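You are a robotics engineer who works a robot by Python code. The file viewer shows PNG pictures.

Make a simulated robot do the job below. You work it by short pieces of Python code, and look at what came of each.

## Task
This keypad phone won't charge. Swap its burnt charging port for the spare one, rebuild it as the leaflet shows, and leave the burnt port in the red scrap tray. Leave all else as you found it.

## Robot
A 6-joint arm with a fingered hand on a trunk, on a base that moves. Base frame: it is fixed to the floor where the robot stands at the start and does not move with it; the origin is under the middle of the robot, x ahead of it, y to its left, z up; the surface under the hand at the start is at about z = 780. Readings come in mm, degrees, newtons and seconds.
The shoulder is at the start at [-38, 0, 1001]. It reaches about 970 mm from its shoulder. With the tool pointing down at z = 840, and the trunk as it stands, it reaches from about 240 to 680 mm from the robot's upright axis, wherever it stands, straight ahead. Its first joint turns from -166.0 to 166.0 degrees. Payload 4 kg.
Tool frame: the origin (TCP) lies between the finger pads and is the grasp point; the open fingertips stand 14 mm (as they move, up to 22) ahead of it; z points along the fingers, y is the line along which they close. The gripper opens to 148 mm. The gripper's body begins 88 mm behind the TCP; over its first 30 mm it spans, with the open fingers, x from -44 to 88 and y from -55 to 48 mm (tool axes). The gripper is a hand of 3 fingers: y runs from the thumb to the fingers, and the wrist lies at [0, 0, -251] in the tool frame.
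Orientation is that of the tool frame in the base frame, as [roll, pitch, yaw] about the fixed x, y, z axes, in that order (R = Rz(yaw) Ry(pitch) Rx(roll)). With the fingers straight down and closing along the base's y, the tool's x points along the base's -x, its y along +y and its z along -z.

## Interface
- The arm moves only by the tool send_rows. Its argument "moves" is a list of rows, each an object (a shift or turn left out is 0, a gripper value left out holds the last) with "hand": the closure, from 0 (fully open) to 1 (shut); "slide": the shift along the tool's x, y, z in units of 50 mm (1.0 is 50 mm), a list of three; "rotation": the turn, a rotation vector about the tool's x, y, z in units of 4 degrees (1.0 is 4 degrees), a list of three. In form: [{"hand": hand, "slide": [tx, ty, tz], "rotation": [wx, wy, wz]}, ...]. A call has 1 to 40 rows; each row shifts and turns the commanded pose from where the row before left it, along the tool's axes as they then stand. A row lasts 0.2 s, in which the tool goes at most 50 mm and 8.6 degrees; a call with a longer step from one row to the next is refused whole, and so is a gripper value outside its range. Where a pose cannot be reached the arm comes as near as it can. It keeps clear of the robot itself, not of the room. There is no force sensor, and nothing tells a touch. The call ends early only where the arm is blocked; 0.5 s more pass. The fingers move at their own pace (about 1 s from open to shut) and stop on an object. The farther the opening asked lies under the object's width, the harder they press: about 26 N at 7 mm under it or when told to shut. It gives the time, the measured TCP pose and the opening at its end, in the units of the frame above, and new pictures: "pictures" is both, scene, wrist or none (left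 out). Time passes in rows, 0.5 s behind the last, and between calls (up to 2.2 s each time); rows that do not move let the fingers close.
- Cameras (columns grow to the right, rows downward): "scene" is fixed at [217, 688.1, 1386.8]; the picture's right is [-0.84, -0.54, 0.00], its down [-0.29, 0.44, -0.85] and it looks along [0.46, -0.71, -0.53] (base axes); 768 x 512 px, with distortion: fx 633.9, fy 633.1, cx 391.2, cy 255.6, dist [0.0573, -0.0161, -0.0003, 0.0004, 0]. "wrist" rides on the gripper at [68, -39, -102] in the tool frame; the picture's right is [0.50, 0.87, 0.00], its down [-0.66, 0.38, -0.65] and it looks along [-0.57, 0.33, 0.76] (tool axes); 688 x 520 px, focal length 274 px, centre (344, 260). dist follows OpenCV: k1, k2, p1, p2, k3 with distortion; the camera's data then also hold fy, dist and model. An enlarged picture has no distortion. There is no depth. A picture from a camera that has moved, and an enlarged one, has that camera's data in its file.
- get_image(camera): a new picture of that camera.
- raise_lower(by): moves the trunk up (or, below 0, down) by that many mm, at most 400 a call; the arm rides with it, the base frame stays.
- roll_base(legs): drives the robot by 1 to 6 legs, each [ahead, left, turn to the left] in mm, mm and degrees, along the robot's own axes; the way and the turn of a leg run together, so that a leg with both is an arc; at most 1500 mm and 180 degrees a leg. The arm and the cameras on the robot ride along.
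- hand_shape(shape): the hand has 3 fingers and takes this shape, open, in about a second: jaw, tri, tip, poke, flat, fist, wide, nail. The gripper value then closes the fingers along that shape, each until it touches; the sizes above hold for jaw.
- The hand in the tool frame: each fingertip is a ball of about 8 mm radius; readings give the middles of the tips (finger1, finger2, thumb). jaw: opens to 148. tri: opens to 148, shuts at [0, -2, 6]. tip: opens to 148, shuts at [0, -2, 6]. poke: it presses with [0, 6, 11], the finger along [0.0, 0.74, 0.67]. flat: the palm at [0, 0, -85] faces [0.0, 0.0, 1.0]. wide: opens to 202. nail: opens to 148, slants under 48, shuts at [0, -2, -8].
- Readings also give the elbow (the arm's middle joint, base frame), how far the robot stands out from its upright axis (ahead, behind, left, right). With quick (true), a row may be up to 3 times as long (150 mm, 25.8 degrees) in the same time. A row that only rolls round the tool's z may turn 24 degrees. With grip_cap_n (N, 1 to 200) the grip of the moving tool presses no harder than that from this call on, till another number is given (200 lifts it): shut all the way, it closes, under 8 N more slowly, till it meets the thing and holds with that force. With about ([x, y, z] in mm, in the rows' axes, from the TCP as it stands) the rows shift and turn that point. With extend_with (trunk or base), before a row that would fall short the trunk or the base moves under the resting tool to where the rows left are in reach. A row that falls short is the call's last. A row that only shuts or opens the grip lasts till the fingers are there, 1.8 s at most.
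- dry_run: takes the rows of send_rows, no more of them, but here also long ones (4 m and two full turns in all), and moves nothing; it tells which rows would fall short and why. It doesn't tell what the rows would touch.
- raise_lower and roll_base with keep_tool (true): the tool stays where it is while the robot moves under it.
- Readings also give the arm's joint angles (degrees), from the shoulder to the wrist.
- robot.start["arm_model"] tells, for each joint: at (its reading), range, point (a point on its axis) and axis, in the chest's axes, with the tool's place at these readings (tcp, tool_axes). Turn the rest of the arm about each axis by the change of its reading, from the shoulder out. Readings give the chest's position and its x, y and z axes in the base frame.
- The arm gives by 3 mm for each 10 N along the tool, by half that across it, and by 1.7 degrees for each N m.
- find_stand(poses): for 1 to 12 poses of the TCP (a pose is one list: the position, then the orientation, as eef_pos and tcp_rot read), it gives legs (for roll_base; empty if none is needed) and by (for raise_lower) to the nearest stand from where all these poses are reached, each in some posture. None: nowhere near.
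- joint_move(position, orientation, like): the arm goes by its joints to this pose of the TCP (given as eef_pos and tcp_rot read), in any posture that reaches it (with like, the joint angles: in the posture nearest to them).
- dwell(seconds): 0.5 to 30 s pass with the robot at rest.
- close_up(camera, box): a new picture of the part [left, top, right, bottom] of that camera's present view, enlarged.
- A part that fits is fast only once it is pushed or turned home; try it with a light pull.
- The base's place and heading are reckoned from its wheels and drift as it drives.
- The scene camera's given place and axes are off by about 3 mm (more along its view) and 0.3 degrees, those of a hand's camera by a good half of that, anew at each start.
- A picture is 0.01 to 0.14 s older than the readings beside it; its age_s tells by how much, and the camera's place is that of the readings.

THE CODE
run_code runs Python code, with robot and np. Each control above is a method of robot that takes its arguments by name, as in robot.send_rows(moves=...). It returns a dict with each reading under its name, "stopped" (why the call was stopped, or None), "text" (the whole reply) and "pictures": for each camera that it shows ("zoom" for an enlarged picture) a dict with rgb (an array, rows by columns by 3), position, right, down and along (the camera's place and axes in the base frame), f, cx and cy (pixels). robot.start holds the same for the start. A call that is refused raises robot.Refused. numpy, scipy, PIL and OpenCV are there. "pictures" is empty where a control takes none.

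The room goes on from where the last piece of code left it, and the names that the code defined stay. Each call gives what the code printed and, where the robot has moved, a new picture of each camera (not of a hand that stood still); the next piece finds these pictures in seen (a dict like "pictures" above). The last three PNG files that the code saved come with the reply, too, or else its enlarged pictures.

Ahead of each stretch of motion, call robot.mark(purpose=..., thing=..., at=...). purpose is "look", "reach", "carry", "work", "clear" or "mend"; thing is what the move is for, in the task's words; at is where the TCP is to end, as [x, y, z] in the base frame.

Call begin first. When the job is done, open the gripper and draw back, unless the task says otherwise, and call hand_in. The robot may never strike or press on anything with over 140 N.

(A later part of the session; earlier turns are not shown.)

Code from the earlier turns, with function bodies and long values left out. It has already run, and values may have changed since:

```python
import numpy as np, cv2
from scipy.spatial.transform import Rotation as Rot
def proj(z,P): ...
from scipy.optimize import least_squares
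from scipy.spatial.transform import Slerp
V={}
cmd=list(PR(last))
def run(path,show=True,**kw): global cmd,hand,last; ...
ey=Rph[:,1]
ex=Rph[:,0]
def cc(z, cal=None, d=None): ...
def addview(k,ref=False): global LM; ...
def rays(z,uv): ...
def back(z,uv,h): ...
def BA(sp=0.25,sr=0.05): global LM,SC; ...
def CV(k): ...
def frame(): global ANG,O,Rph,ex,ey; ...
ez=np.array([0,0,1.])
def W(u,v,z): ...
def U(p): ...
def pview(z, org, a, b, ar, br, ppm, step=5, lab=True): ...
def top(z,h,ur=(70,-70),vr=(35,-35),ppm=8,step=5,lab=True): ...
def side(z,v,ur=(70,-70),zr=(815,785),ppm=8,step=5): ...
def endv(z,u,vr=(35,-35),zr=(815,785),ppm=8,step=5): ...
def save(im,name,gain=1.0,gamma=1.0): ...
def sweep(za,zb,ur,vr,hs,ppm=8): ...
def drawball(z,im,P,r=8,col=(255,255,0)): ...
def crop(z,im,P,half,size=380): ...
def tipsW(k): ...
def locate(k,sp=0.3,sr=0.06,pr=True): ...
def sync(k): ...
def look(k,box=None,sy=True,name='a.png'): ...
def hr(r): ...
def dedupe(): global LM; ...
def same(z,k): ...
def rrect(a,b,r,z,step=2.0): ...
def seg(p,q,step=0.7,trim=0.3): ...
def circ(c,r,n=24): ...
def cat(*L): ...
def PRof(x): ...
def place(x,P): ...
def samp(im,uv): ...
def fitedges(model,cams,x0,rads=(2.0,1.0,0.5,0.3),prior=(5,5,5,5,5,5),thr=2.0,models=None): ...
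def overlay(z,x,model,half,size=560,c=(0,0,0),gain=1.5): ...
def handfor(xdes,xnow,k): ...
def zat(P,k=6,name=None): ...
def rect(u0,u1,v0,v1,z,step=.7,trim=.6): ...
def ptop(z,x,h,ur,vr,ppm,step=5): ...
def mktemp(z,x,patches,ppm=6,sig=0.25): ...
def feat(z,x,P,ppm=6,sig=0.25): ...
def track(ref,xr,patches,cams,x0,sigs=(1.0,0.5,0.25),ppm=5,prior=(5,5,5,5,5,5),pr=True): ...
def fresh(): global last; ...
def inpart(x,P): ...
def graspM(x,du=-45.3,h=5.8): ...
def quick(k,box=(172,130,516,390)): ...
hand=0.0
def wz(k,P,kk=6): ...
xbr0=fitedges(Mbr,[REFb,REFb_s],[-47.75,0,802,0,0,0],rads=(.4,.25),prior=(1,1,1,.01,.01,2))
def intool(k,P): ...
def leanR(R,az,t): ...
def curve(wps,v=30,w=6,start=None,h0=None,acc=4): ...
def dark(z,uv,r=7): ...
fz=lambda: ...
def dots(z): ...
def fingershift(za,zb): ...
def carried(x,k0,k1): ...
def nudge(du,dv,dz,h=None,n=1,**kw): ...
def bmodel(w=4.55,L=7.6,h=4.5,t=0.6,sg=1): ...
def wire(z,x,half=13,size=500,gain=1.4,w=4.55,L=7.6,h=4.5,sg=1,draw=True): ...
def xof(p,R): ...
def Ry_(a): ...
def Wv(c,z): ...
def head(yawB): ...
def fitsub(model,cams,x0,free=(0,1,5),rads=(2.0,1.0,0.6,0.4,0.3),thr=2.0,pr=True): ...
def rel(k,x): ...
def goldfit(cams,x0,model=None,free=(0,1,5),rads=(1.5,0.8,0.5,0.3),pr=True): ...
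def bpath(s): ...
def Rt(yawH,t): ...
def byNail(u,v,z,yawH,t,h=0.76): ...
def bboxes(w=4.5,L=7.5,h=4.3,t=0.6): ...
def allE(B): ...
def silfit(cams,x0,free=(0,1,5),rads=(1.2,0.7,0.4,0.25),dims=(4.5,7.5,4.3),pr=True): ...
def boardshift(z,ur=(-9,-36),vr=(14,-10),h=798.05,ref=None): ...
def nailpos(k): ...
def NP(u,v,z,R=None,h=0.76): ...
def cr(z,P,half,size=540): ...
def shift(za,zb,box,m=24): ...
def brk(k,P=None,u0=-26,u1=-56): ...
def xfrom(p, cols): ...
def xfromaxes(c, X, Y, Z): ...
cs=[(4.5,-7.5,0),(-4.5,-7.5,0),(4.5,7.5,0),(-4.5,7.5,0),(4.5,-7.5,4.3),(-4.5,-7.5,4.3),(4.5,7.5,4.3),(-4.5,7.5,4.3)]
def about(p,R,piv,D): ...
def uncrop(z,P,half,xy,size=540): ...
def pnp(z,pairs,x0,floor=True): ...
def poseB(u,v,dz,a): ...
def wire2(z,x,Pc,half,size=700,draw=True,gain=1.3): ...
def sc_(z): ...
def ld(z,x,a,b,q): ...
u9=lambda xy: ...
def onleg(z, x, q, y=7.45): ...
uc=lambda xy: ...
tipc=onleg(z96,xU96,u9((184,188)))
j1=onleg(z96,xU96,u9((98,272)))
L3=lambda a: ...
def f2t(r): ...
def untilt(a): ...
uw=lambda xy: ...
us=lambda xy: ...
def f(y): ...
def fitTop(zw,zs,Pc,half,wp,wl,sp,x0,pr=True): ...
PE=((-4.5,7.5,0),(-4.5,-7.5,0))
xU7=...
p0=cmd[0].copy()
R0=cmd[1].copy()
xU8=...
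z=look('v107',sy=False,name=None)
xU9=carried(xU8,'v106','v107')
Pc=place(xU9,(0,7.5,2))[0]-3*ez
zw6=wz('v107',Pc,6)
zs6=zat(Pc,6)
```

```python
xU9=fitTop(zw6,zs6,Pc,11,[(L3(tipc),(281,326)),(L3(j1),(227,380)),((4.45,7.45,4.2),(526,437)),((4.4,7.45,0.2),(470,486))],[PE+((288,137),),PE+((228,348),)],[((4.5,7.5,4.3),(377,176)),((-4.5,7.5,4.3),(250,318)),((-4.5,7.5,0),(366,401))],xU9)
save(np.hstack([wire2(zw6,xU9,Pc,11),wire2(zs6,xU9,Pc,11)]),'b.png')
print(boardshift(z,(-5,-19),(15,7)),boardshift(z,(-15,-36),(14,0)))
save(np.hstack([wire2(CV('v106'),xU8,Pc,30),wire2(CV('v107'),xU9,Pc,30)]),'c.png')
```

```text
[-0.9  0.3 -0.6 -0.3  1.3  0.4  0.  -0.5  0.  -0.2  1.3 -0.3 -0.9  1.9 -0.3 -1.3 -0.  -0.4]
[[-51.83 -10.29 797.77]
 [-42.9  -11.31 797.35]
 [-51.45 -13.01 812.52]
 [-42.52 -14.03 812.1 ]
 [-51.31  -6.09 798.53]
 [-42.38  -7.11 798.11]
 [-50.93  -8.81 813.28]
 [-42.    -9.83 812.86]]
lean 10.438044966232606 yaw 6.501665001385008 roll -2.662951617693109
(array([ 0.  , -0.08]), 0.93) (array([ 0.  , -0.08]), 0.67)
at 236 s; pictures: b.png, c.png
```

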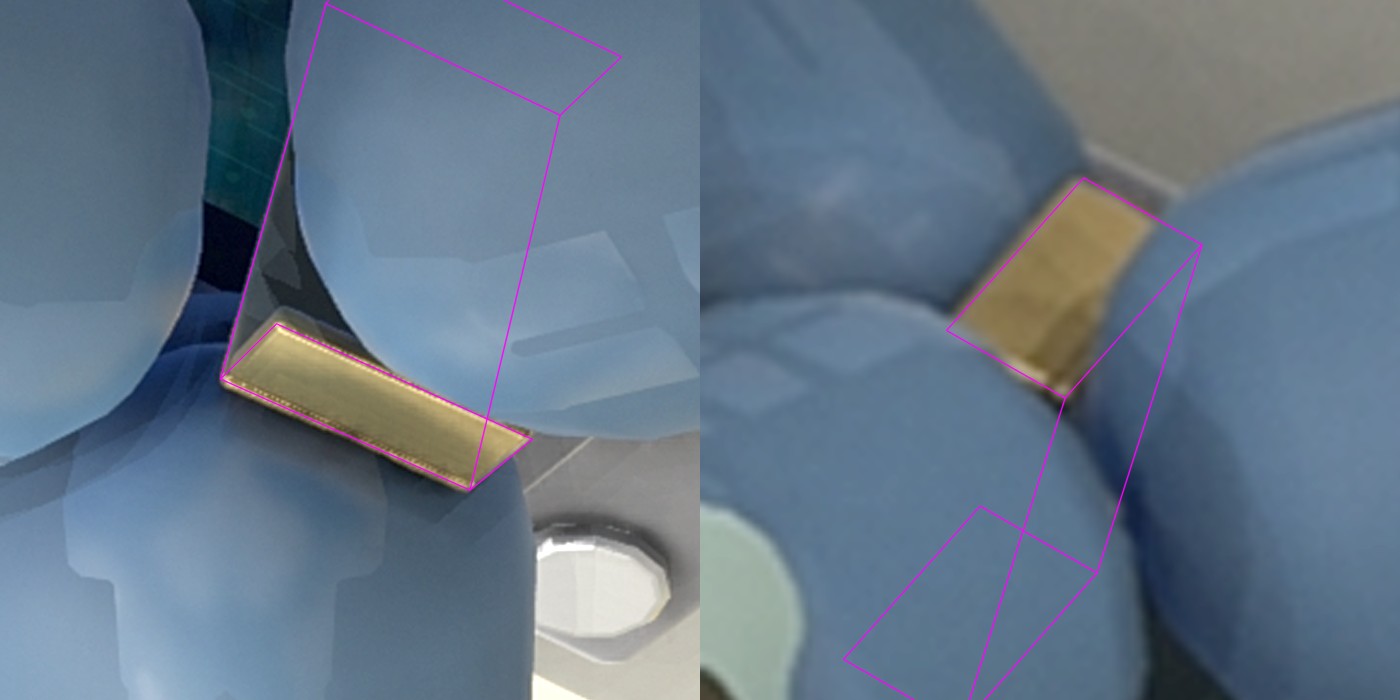

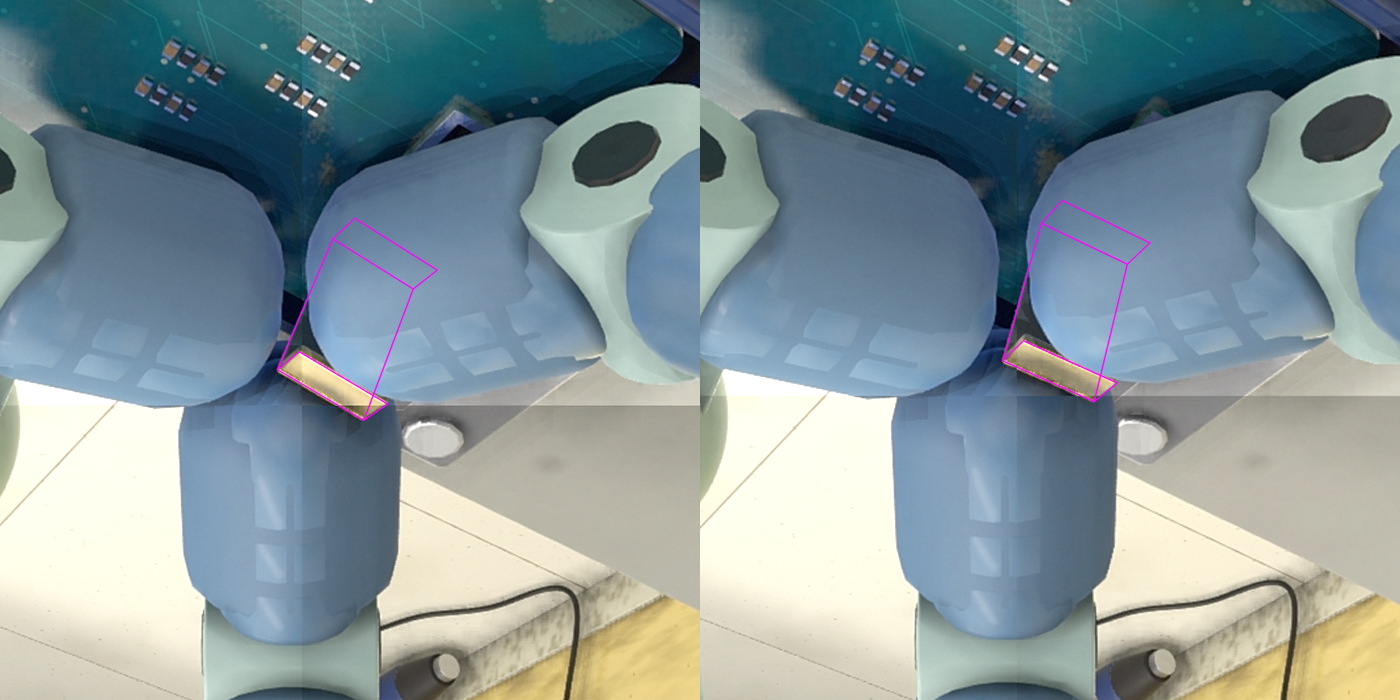

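```python
ims=[]
for k in ('v96','v104','v106','v107'):
    im=V[k]['rgb'][760:1160,1000:1850].copy()
    for y in range(0,400,50): cv2.line(im,(0,y),(850,y),(255,255,0),1)
    for x in range(0,850,50): cv2.line(im,(x,0),(x,400),(255,255,0),1)
    ims.append(im)
save(np.vstack([np.hstack(ims[:2]),np.hstack(ims[2:])]),'b.png',1.3,0.8)
zs7=zat(W(-47,0,803),6)
save(cr(zs7,W(-47,0,803),40,900),'c.png',1.4,0.8)
```

```text
at 236 s; pictures: b.png, c.png
```

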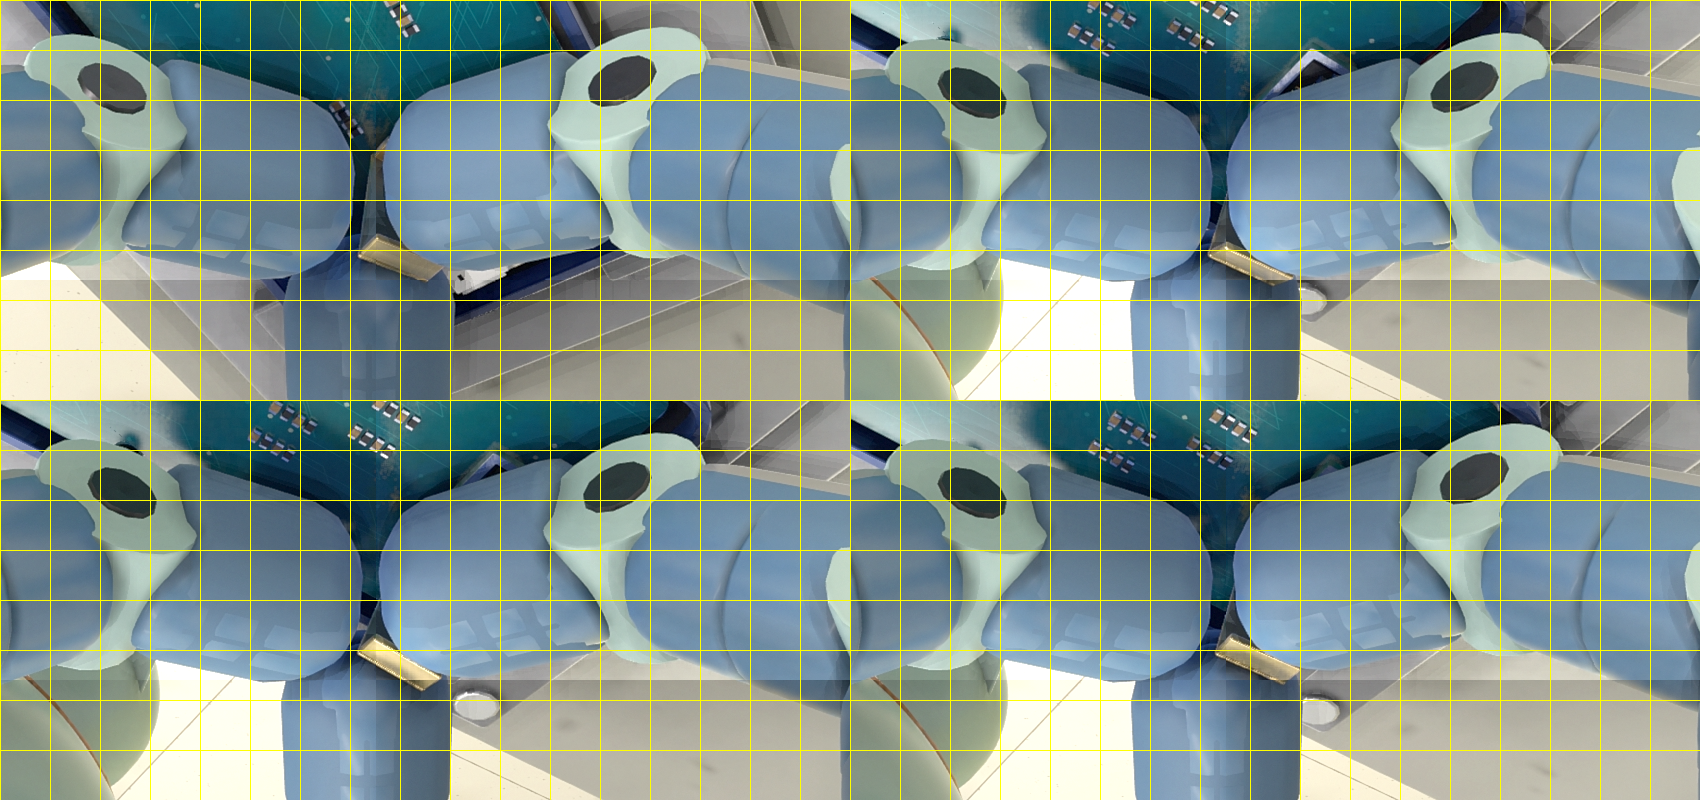

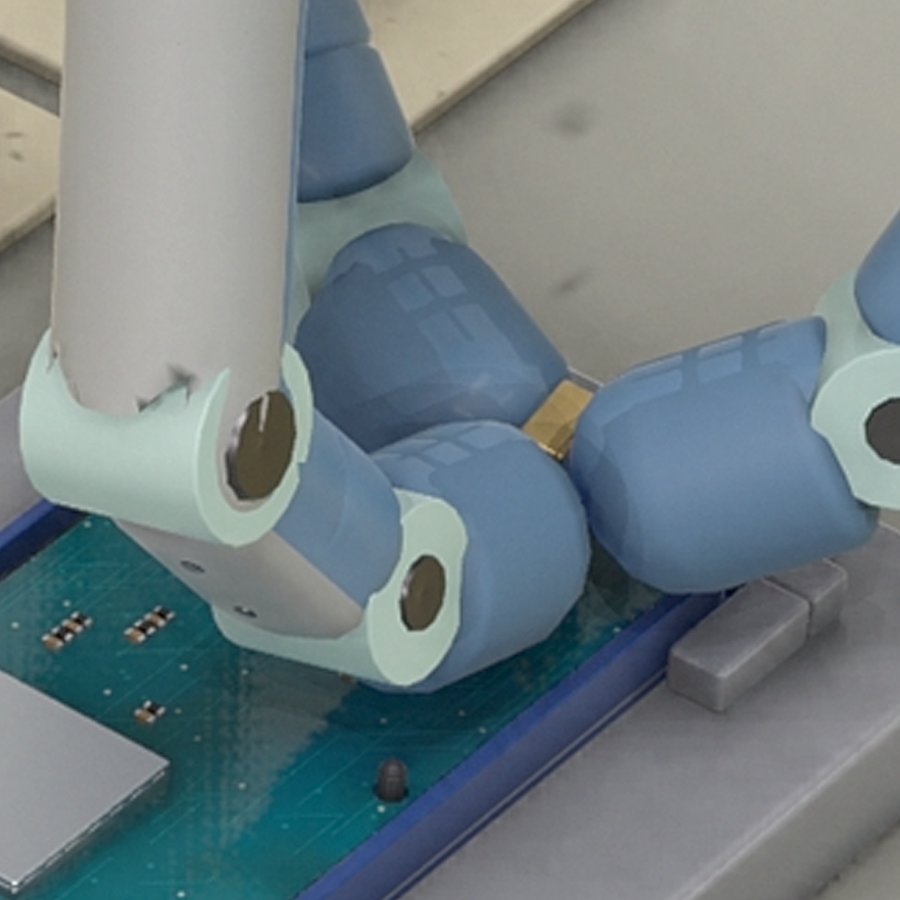

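```python
sync('v107')
RT=cmd[1].copy();Rv=Ry_(-86.7)
c0=cmd[0]+RT@f2t(10.7);print(U(c0))
c1=W(-47.5,-18.3,815.0)
sl=Slerp([0,1],Rot.from_matrix(np.array([RT,Rv])))
hs=[0.965,0.965,0.94,0.94,0.94,0.917,0.917,0.917,0.895,0.895,0.895]
rr=lambda h:8+74*(1-h)
path=[]
ss=np.array([0.04,0.13,0.24,0.36,0.48,0.6,0.71,0.81,0.9,0.97,1.0])
for i,(h,s_) in enumerate(zip(hs,ss)):
    Rm=sl(s_).as_matrix();c=c0+(c1-c0)*s_
    path.append((c-Rm@f2t(rr(h)+ (0.1 if h==0.965 else 0)),Rm,h))
for p,R,h in path: print(U(p).round(1),h,U(p+R@np.array([0.866*rr(h),0.5*rr(h),-8.3])).round(1))
robot.mark(purpose='work',thing='bracket',at=list(path[-1][0]))
run(path,grip_cap_n=6)
z=look('v108',sy=False,name=None)
Pc=W(-47.5,-8,806)
zw6=wz('v108',Pc,5);zs6=zat(Pc,6)
print([U(t) for t in tipsW('v108')])
xUp=xfromaxes((-47.4,-10.8,805.05),(-1,0,0),(0,0,1),(0,1,0));print(U(place(xUp,cs)).round(1))
save(np.hstack([wire2(zw6,xUp,Pc,15),wire2(zs6,xUp,Pc,15)]),'b.png')
```

```text
[-48.26 -20.97 815.78]
[-42.5 -13.9 805.7] 0.965 [-47.2  -2.9 811.9]
[-42.4 -13.4 805.8] 0.965 [-47.1  -2.6 812.1]
[-41.4 -11.5 805.6] 0.94 [-46.9   0.9 812. ]
[-41.3 -10.9 805.8] 0.94 [-46.8   1.3 812.5]
[-41.2 -10.3 805.9] 0.94 [-46.7   1.7 812.9]
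[-40.2  -8.3 806. ] 0.917 [-46.5   5.  813.1]
[-40.1  -7.8 806.2] 0.917 [-46.4   5.3 813.7]
[-40.   -7.3 806.3] 0.917 [-46.3   5.6 814.1]
[-39.   -5.6 806.5] 0.895 [-46.1   8.7 814.5]
[-39.   -5.2 806.6] 0.895 [-46.    8.9 814.8]
[-38.9  -5.1 806.7] 0.895 [-46.   9. 815.]
t 238.8 stop None cmd [500.95  -9.64 806.7 ] meas-cmd [-0.55  0.04 -1.9 ] rot [-0.04  0.51 -0.23] hand 0.895 w 15.5 [[12.3, 8.1, -7.7], [-14.6, 7.7, -9.0], [-0.3, -16.2, -7.7]] chest [142.1, 120.5, 1007.6]
v108 blobs 31 matched 23 screws [1, 3]
v108 d [ 0.1   0.03 -0.82  0.12  0.03 -0.02] rms 0.45 TCP uvz [-38.9   -6.41 805.59] rot vs phone (tool axes) [ 0.22 -0.34 86.81]
   true-cmd uvz [ 0.04 -1.3  -1.11] [-0.07 -0.36  0.11]
[array([-46.29,   6.37, 813.22]), array([-47.39, -20.5 , 814.69]), array([-22.73,  -7.56, 813.27])]
[[-51.9 -10.8 797.6]
 [-42.9 -10.8 797.6]
 [-51.9 -10.8 812.6]
 [-42.9 -10.8 812.6]
 [-51.9  -6.5 797.6]
 [-42.9  -6.5 797.6]
 [-51.9  -6.5 812.6]
 [-42.9  -6.5 812.6]]
at 239 s; pictures: scene, wrist, b.png
```

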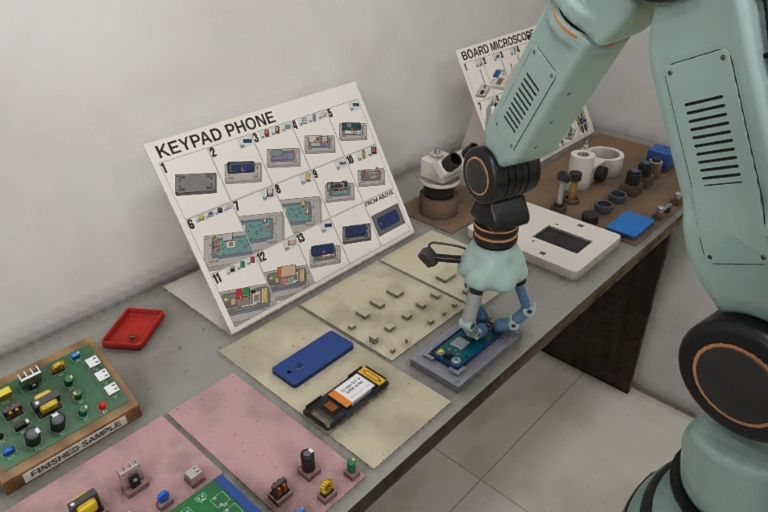

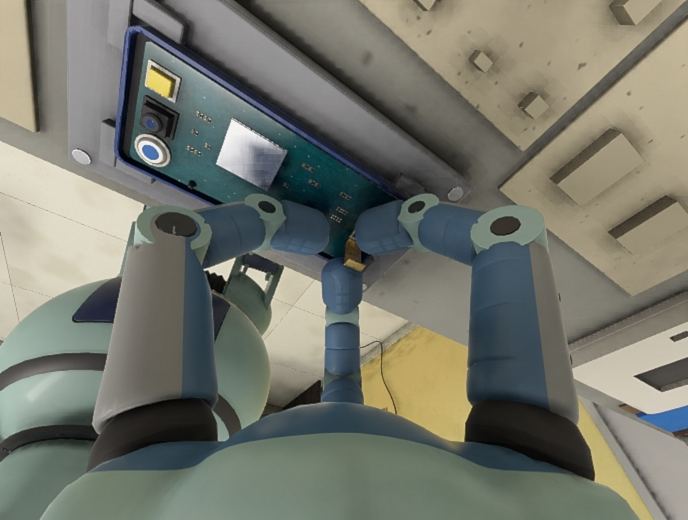

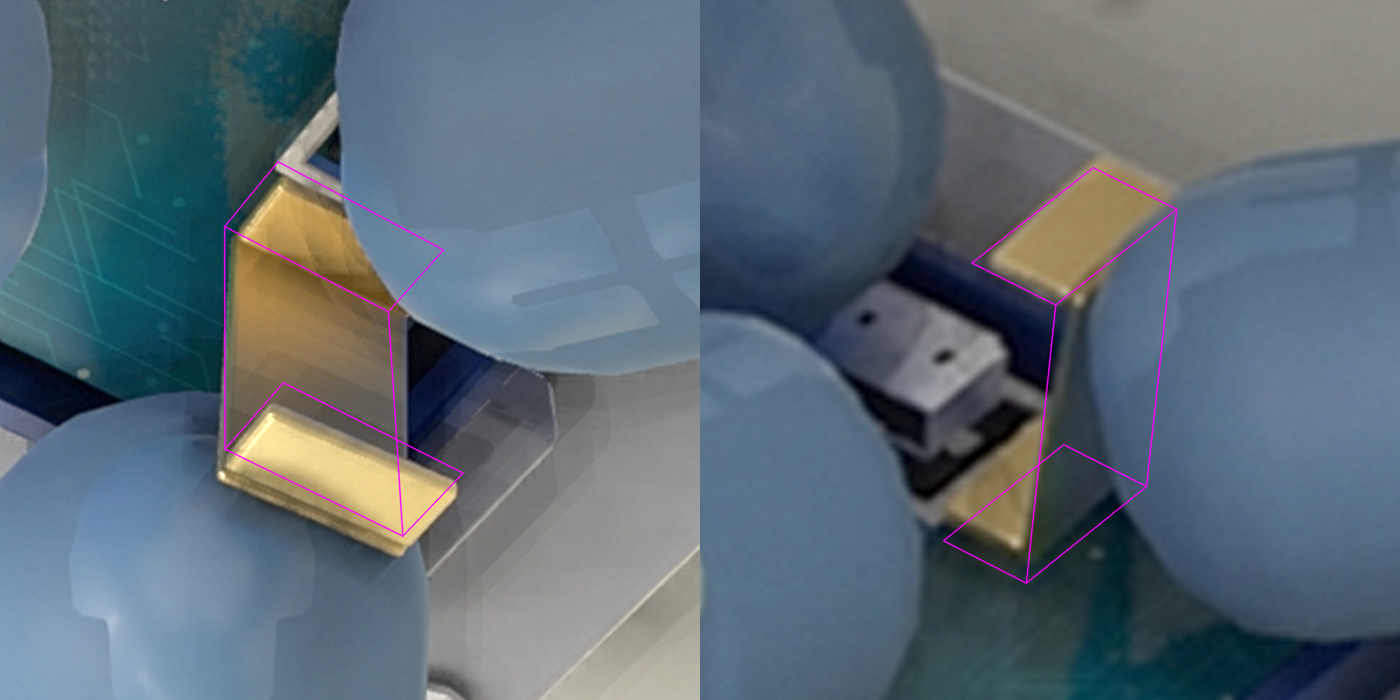

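```python
xU10=fitTop(zw6,zs6,Pc,15,[(L3(tipc),(272,416)),(L3(j1),(224,474)),((4.45,7.45,4.2),(456,490)),((4.5,7.5,0),(401,555)),((-4.45,-6.95,4.25),(282,185))],[PE+((233,240),),PE+((219,450),),((4.5,7.5,0.6),(4.5,-7.5,0.6),(407,330))],[((4.5,7.5,4.3),(402,155)),((-4.5,7.5,4.3),(289,264)),((-4.5,7.5,0),(384,303)),((-4.5,-7.5,0),(328,562))],xUp)
save(np.hstack([wire2(zw6,xU10,Pc,15),wire2(zs6,xU10,Pc,15)]),'b.png')
save(np.hstack([wire2(zw6,xU10,W(-45,-7,798),6,draw=False),wire2(zs6,xU10,W(-45,-7,798),8,draw=False)]),'c.png')
```

```text
[-0.1 -0.9 -1.   0.3 -0.2  1.9  0.9 -0.6 -0.6 -0.9  0.5 -0.3 -1.3  0.2  0.2  0.8 -1.7 -1.6 -0.2  0.9  2.  -0.6 -0.4]
[[-52.37 -10.35 798.02]
 [-43.39 -10.89 797.92]
 [-52.27 -11.33 812.99]
 [-43.29 -11.87 812.89]
 [-52.11  -6.07 798.3 ]
 [-43.13  -6.61 798.2 ]
 [-52.01  -7.05 813.26]
 [-43.02  -7.59 813.17]]
lean 3.7510292150596 yaw 3.4451343042020737 roll -0.6173970228886474
at 239 s; pictures: b.png, c.png
```

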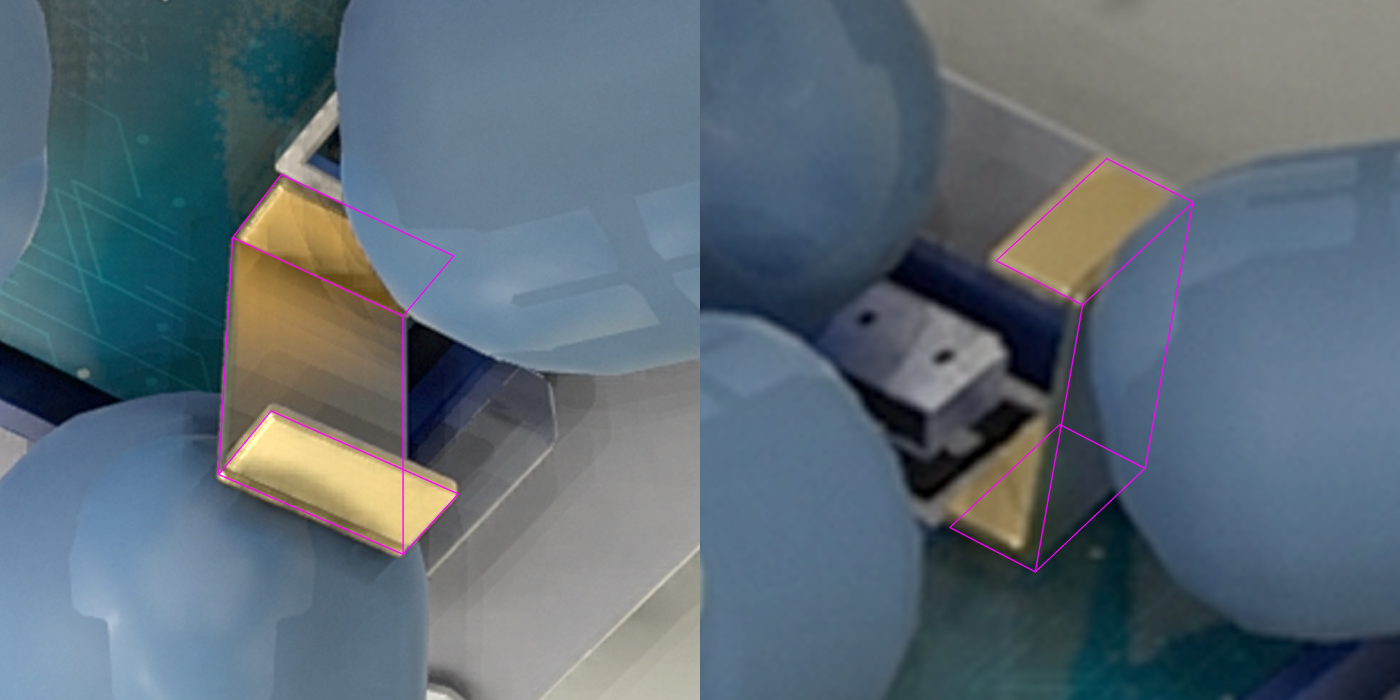

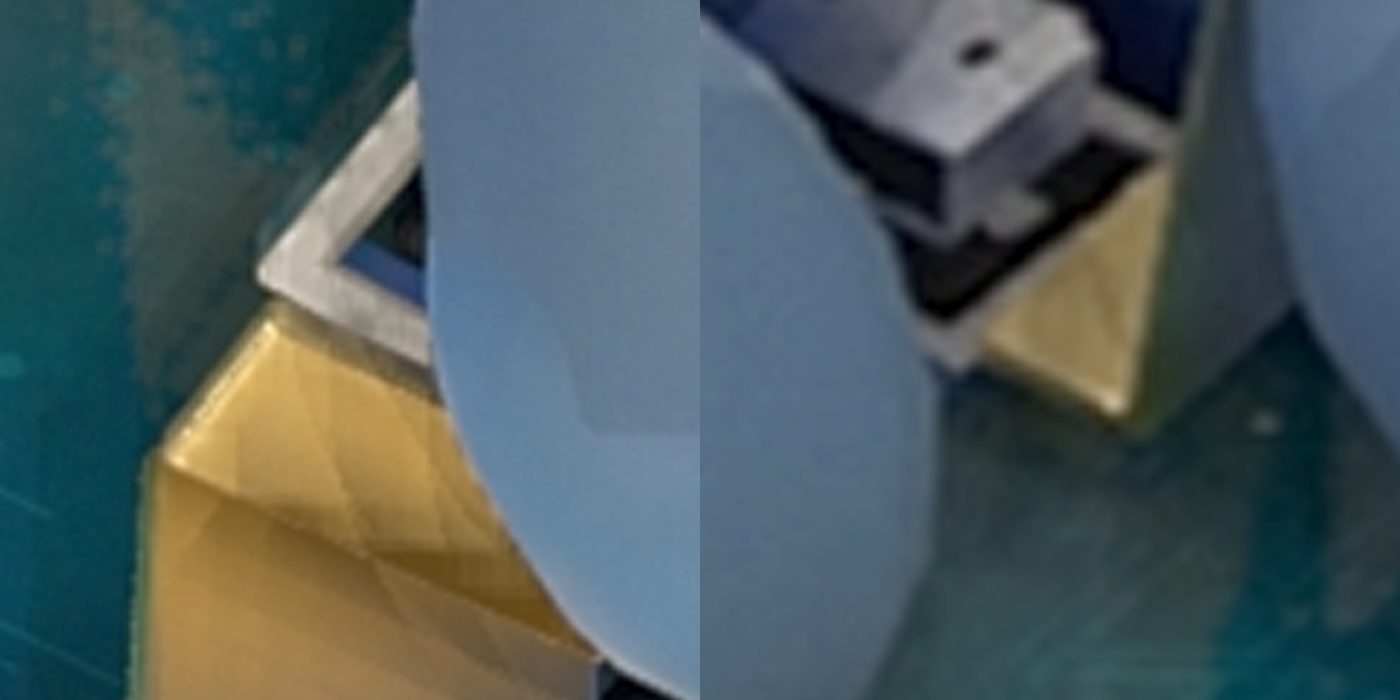

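```python
sync('v108')
p0=cmd[0].copy();R0=cmd[1].copy()
dv=np.array([0.6,1.5,2.5,3.5,4.5,5.5,6.5,7.3,8.0,8.6,9.0])
path=[(p0+d*ey+(-0.1*d/9)*ex+0.7*min(d/5,1)*ez,R0,hand) for d in dv]
robot.mark(purpose='work',thing='bracket',at=list(path[-1][0]))
run(path)
z=look('v109',sy=False,name=None)
Pc=W(-47.5,0,801)
zw6=wz('v109',Pc,5);zs6=zat(Pc,6)
print([U(t) for t in tipsW('v109')])
xF=xfromaxes((-47.7,0.2,801.85),(-1,0,0),(0,1,0),(0,0,-1));print(U(place(xF,cs)).round(1))
save(np.hstack([wire2(zw6,xF,Pc,15),wire2(zs6,xF,Pc,15)]),'b.png')
```

```text
t 241.0 stop None cmd [508.53 -10.97 806.29] meas-cmd [ 0.67 -0.23  1.81] rot [-0.02  0.14 -0.12] hand 0.895 w 15.5 [[12.3, 8.1, -7.7], [-14.6, 7.7, -9.0], [-0.3, -16.2, -7.7]] chest [142.1, 120.5, 1007.6]
v109 blobs 39 matched 34 screws [1]
v109 d [ 0.3  -0.44  1.28  0.08  0.    0.04] rms 0.37 TCP uvz [-39.23   2.49 806.59] rot vs phone (tool axes) [ 0.23 -0.34 86.8 ]
   true-cmd uvz [-0.24 -0.1   0.3 ] [ 0.01 -0.   -0.01]
[array([-46.62,  15.27, 814.22]), array([-47.73, -11.6 , 815.7 ]), array([-23.07,   1.33, 814.28])]
[[-52.2  -7.3 801.8]
 [-43.2  -7.3 801.8]
 [-52.2   7.7 801.8]
 [-43.2   7.7 801.8]
 [-52.2  -7.3 797.6]
 [-43.2  -7.3 797.6]
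 [-52.2   7.7 797.6]
 [-43.2   7.7 797.6]]
at 241 s; pictures: scene, wrist, b.png
```

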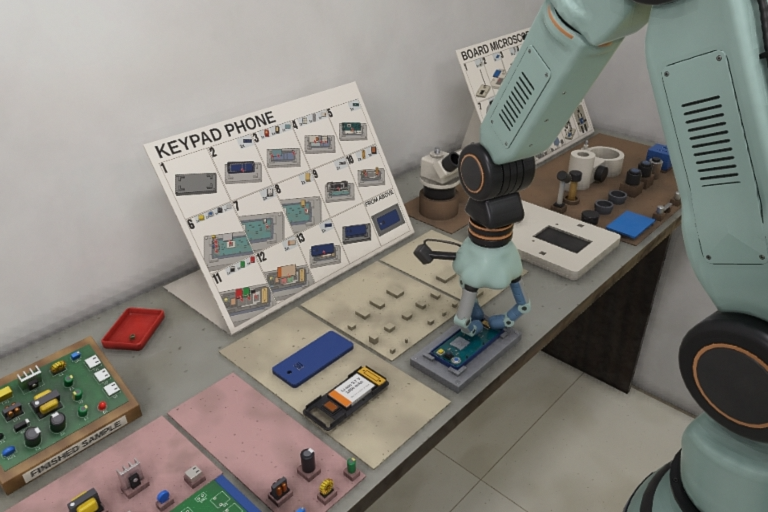

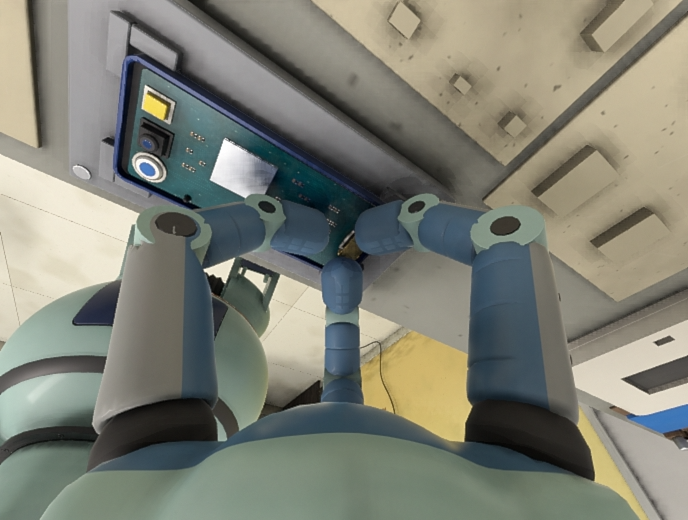

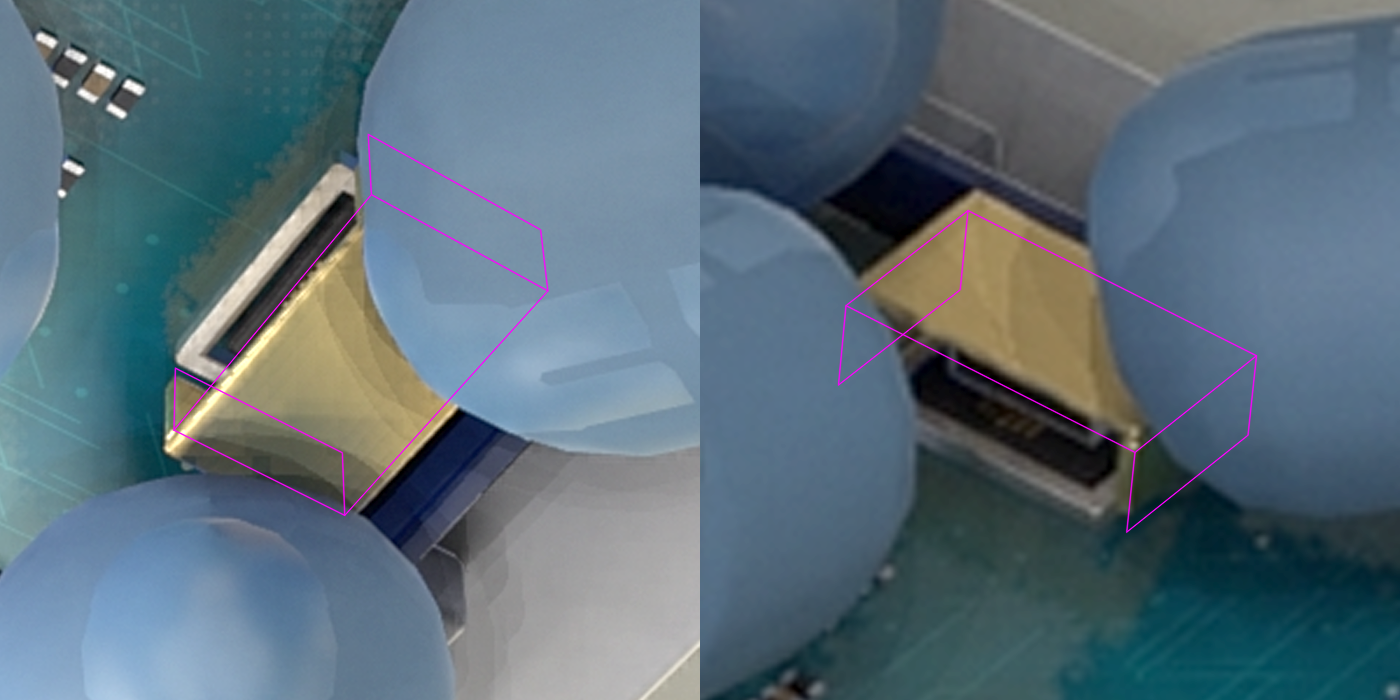

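```python
def fit2(zw,zs,Pc,half,wp,wl,sp,sl,x0,so=0.2):
    uw=lambda xy:np.array(uncrop(zw,Pc,half,xy,700));us=lambda xy:np.array(uncrop(zs,Pc,half,xy,700))
    s1=sc_(zw);s2=sc_(zs)
    def f(y):
        x=y[:6];res=[]
        for Pp,q in wp: res+=list((proj(zw,place(x,Pp))[0]-uw(q))/s1/0.1)
        for a,b,q in wl: res+=[ld(zw,x,a,b,uw(q))/0.08]
        o=y[6:]*s2
        for Pp,q in sp: res+=list((proj(zs,place(x,Pp))[0]+o-us(q))/s2/0.15)
        for a,b,q in sl: res+=[ld(zs,x,a,b,us(q)-o)/0.15]
        res+=list(y[6:]/so)
        return np.array(res)
    s=least_squares(f,np.r_[x0,0,0]);x=s.x[:6];print(s.fun.round(1));print(U(place(x,cs)).round(2));return x
EP=((-4.5,7.5,0),(-4.5,-7.5,0));EM=((4.5,7.5,0),(4.5,-7.5,0));EF=((4.5,7.5,0),(-4.5,7.5,0))
xF1=fit2(zw6,zs6,Pc,15,[((-4.5,-7.5,0),(165,452))],[EP+((359,226),),EP+((230,378),),EM+((354,517),),EM+((458,410),),((-4.5,-7.5,0),(-4.5,-7.5,4.3),(166,390))],[((4.5,7.5,0),(277,188)),((-4.5,-7.5,0),(437,437))],[EF+((165,272),),EM+((385,246),)],xF)
save(np.hstack([wire2(zw6,xF1,Pc,15),wire2(zs6,xF1,Pc,15)]),'b.png')
print(xbr0)
# the same views of the original bracket
z33=CV('v33')
x0=xfromaxes((-47.7,0.2,801.85),(-1,0,0),(0,1,0),(0,0,-1))
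save(np.hstack([wire2(CV('v32'),x0,Pc,13),wire2(z33,x0,Pc,13)]),'c.png')
```

```text
[-0.4 -0.2  0.8 -0.7  0.5 -0.7 -0.3 -0.3  0.1  0.5 -0.5  0.2  0.  -0.3  0.3]
[[-51.95  -7.73 803.19]
 [-42.95  -7.64 803.15]
 [-52.11   7.27 803.4 ]
 [-43.11   7.36 803.36]
 [-51.96  -7.67 798.89]
 [-42.97  -7.58 798.85]
 [-52.12   7.33 799.1 ]
 [-43.13   7.42 799.06]]
[-47.71  -0.05 801.89  -0.    -0.    -0.02]
at 241 s; pictures: b.png, c.png
```

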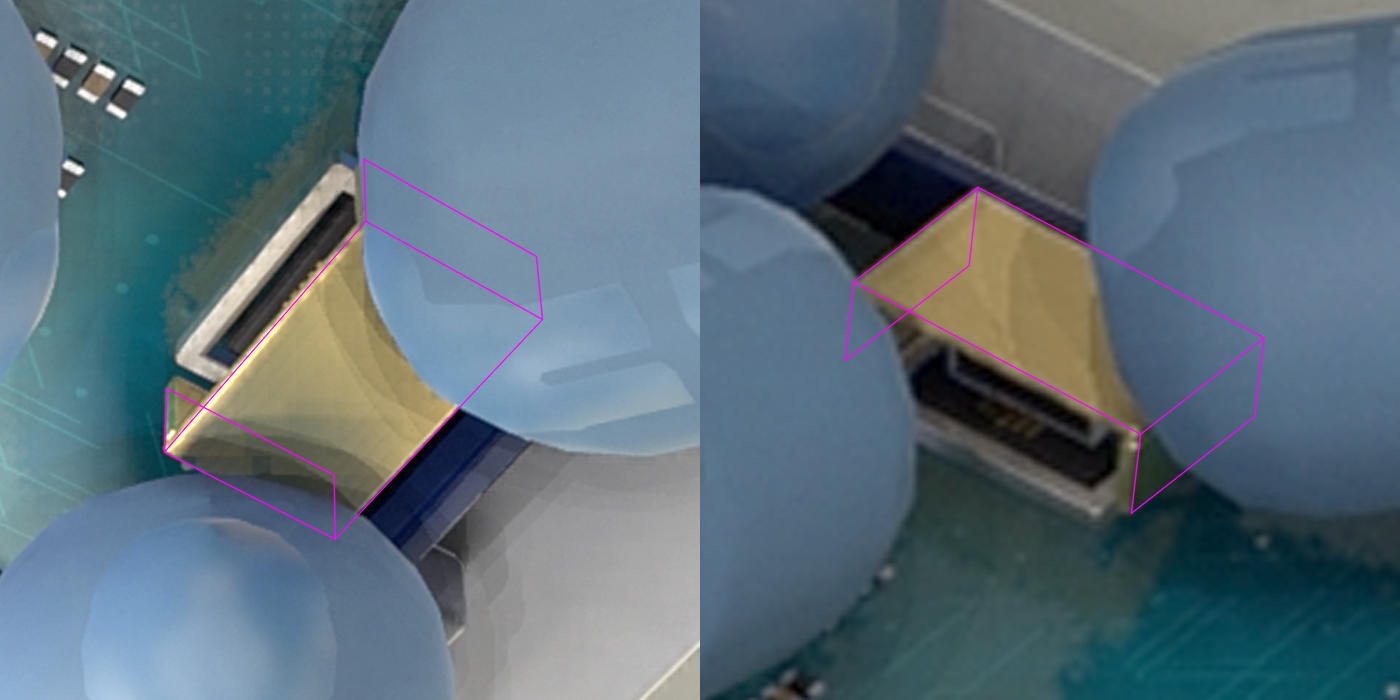

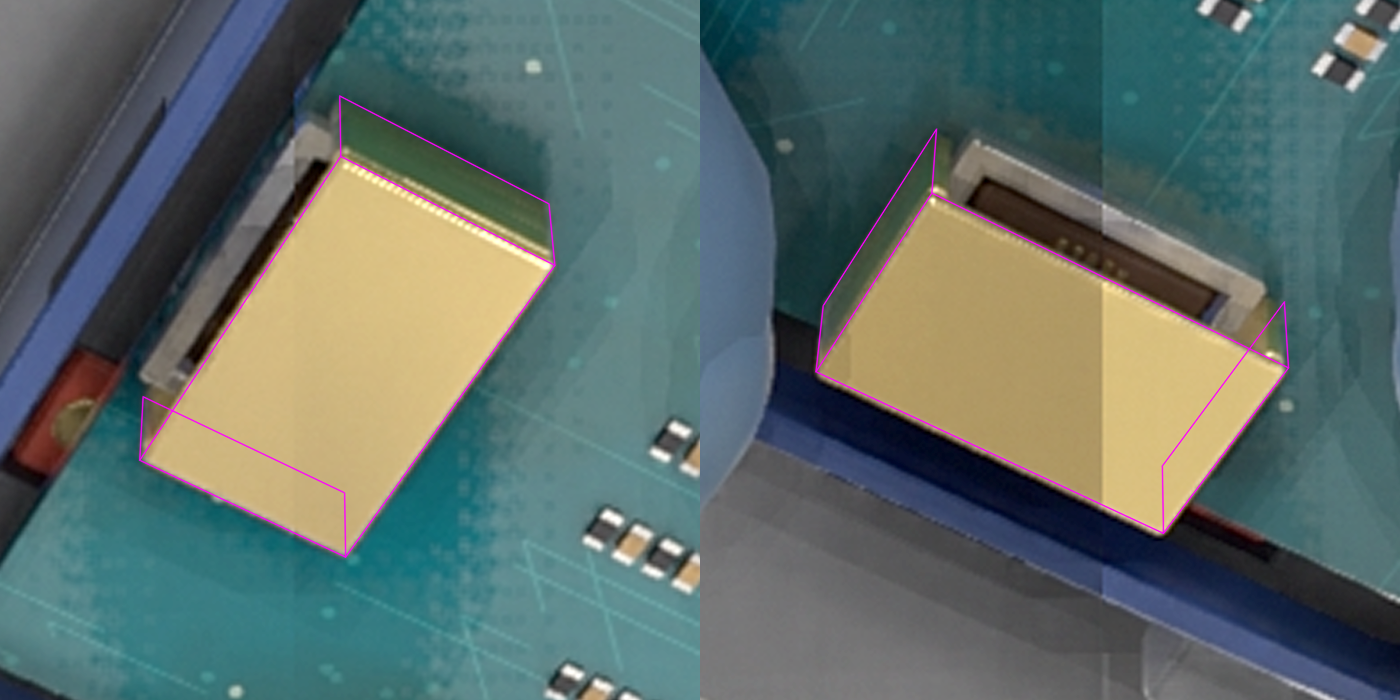

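```python
sync('v109')
Rv=Ry_(-86.7)
robot.mark(purpose='work',thing='bracket',at=list(W(-47.6,0,804)))
run(curve([(W(-43,1.4,808.3),Rv,0.95),(W(-47.6,0,808.0),Rv,1.0),(W(-47.6,0,806.6),Rv,1.0)],v=2.5,acc=2),grip_cap_n=20)
z=look('v110',sy=False,name=None)
zs6=zat(Pc,6)
save(np.hstack([wire2(CV('v110'),xF1,Pc,20),wire2(zs6,xF1,Pc,20)]),'b.png')
```

```text
t 242.9 stop None cmd [504.55 -19.03 806.6 ] meas-cmd [ 1.85 -0.57  0.5 ] rot [ 0.11  0.09 -0.23] hand 1.0 w 0.0 [[6.1, 2.8, -8.8], [-4.4, 3.6, -8.5], [-0.8, -5.8, -8.9]] chest [142.2, 120.5, 1007.6]
v110 blobs 38 matched 33 screws [1, 3]
v110 d [-0.51 -1.16  0.08  0.11  0.   -0.  ] rms 0.38 TCP uvz [-47.5    0.64 806.71] rot vs phone (tool axes) [ 0.18  0.23 86.8 ]
   true-cmd uvz [0.1  0.64 0.11] [0.26 0.04 0.1 ]
at 243 s; pictures: scene, wrist, b.png
```

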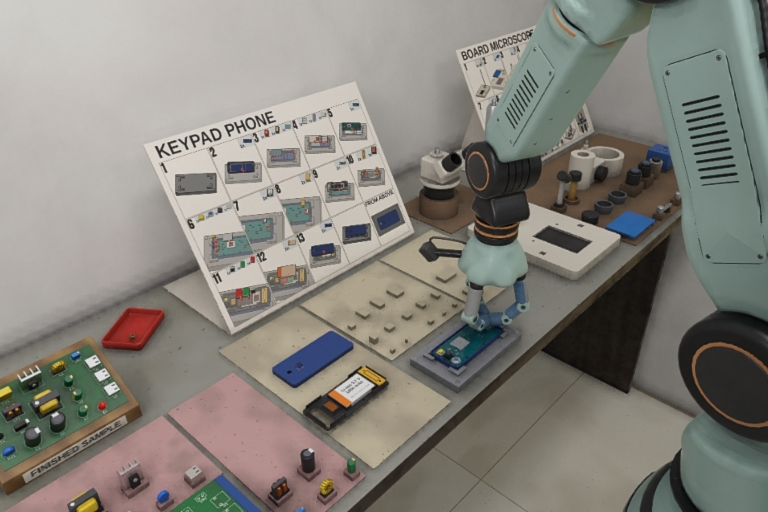

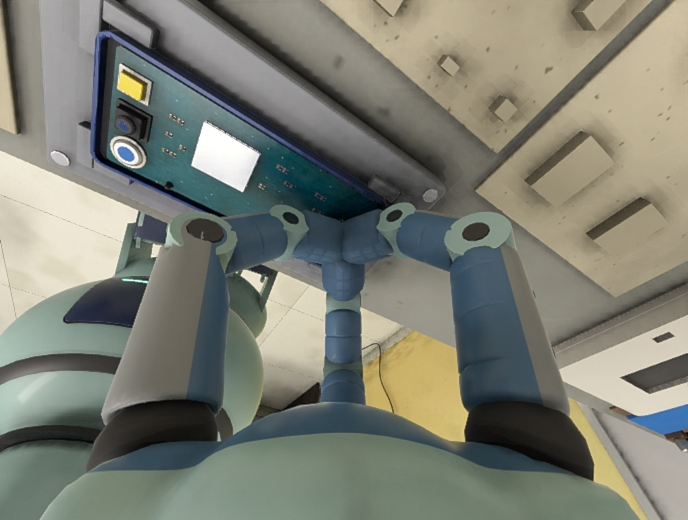

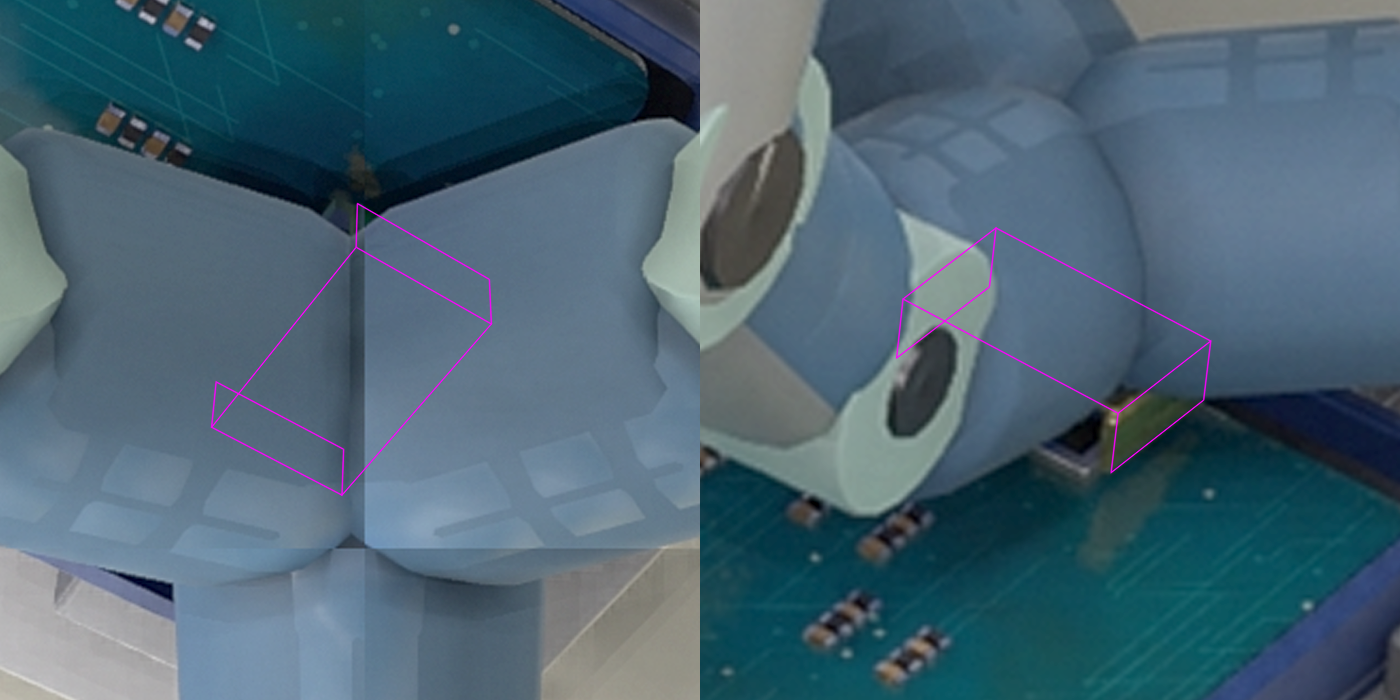

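```python
zsA=zs6
nudge(0,-0.4,-3.8,n=6)
z=look('v111',sy=False,name=None)
zsB=zat(Pc,6)
Pl=W(-45,-7.5,800)
save(np.hstack([wire2(zsA,xF,Pl,9),wire2(zsB,xF,Pl,9)]),'b.png')
```

```text
t 244.4 stop None cmd [504.16 -18.96 802.8 ] meas-cmd [1.44 0.26 1.1 ] rot [ 0.11  0.09 -0.23] hand 1.0 w 0.0 [[6.1, 2.8, -8.8], [-4.4, 3.6, -8.5], [-0.8, -5.8, -8.9]] chest [142.2, 120.5, 1007.6]
v111 blobs 35 matched 32 screws [1, 3]
v111 d [-0.26 -1.05 -0.15  0.06  0.05 -0.03] rms 0.34 TCP uvz [-48.14   0.37 803.35] rot vs phone (tool axes) [ 0.13  0.26 86.78]
   true-cmd uvz [-0.54  0.77  0.55] [0.25 0.09 0.08]
at 244 s; pictures: scene, wrist, b.png
```

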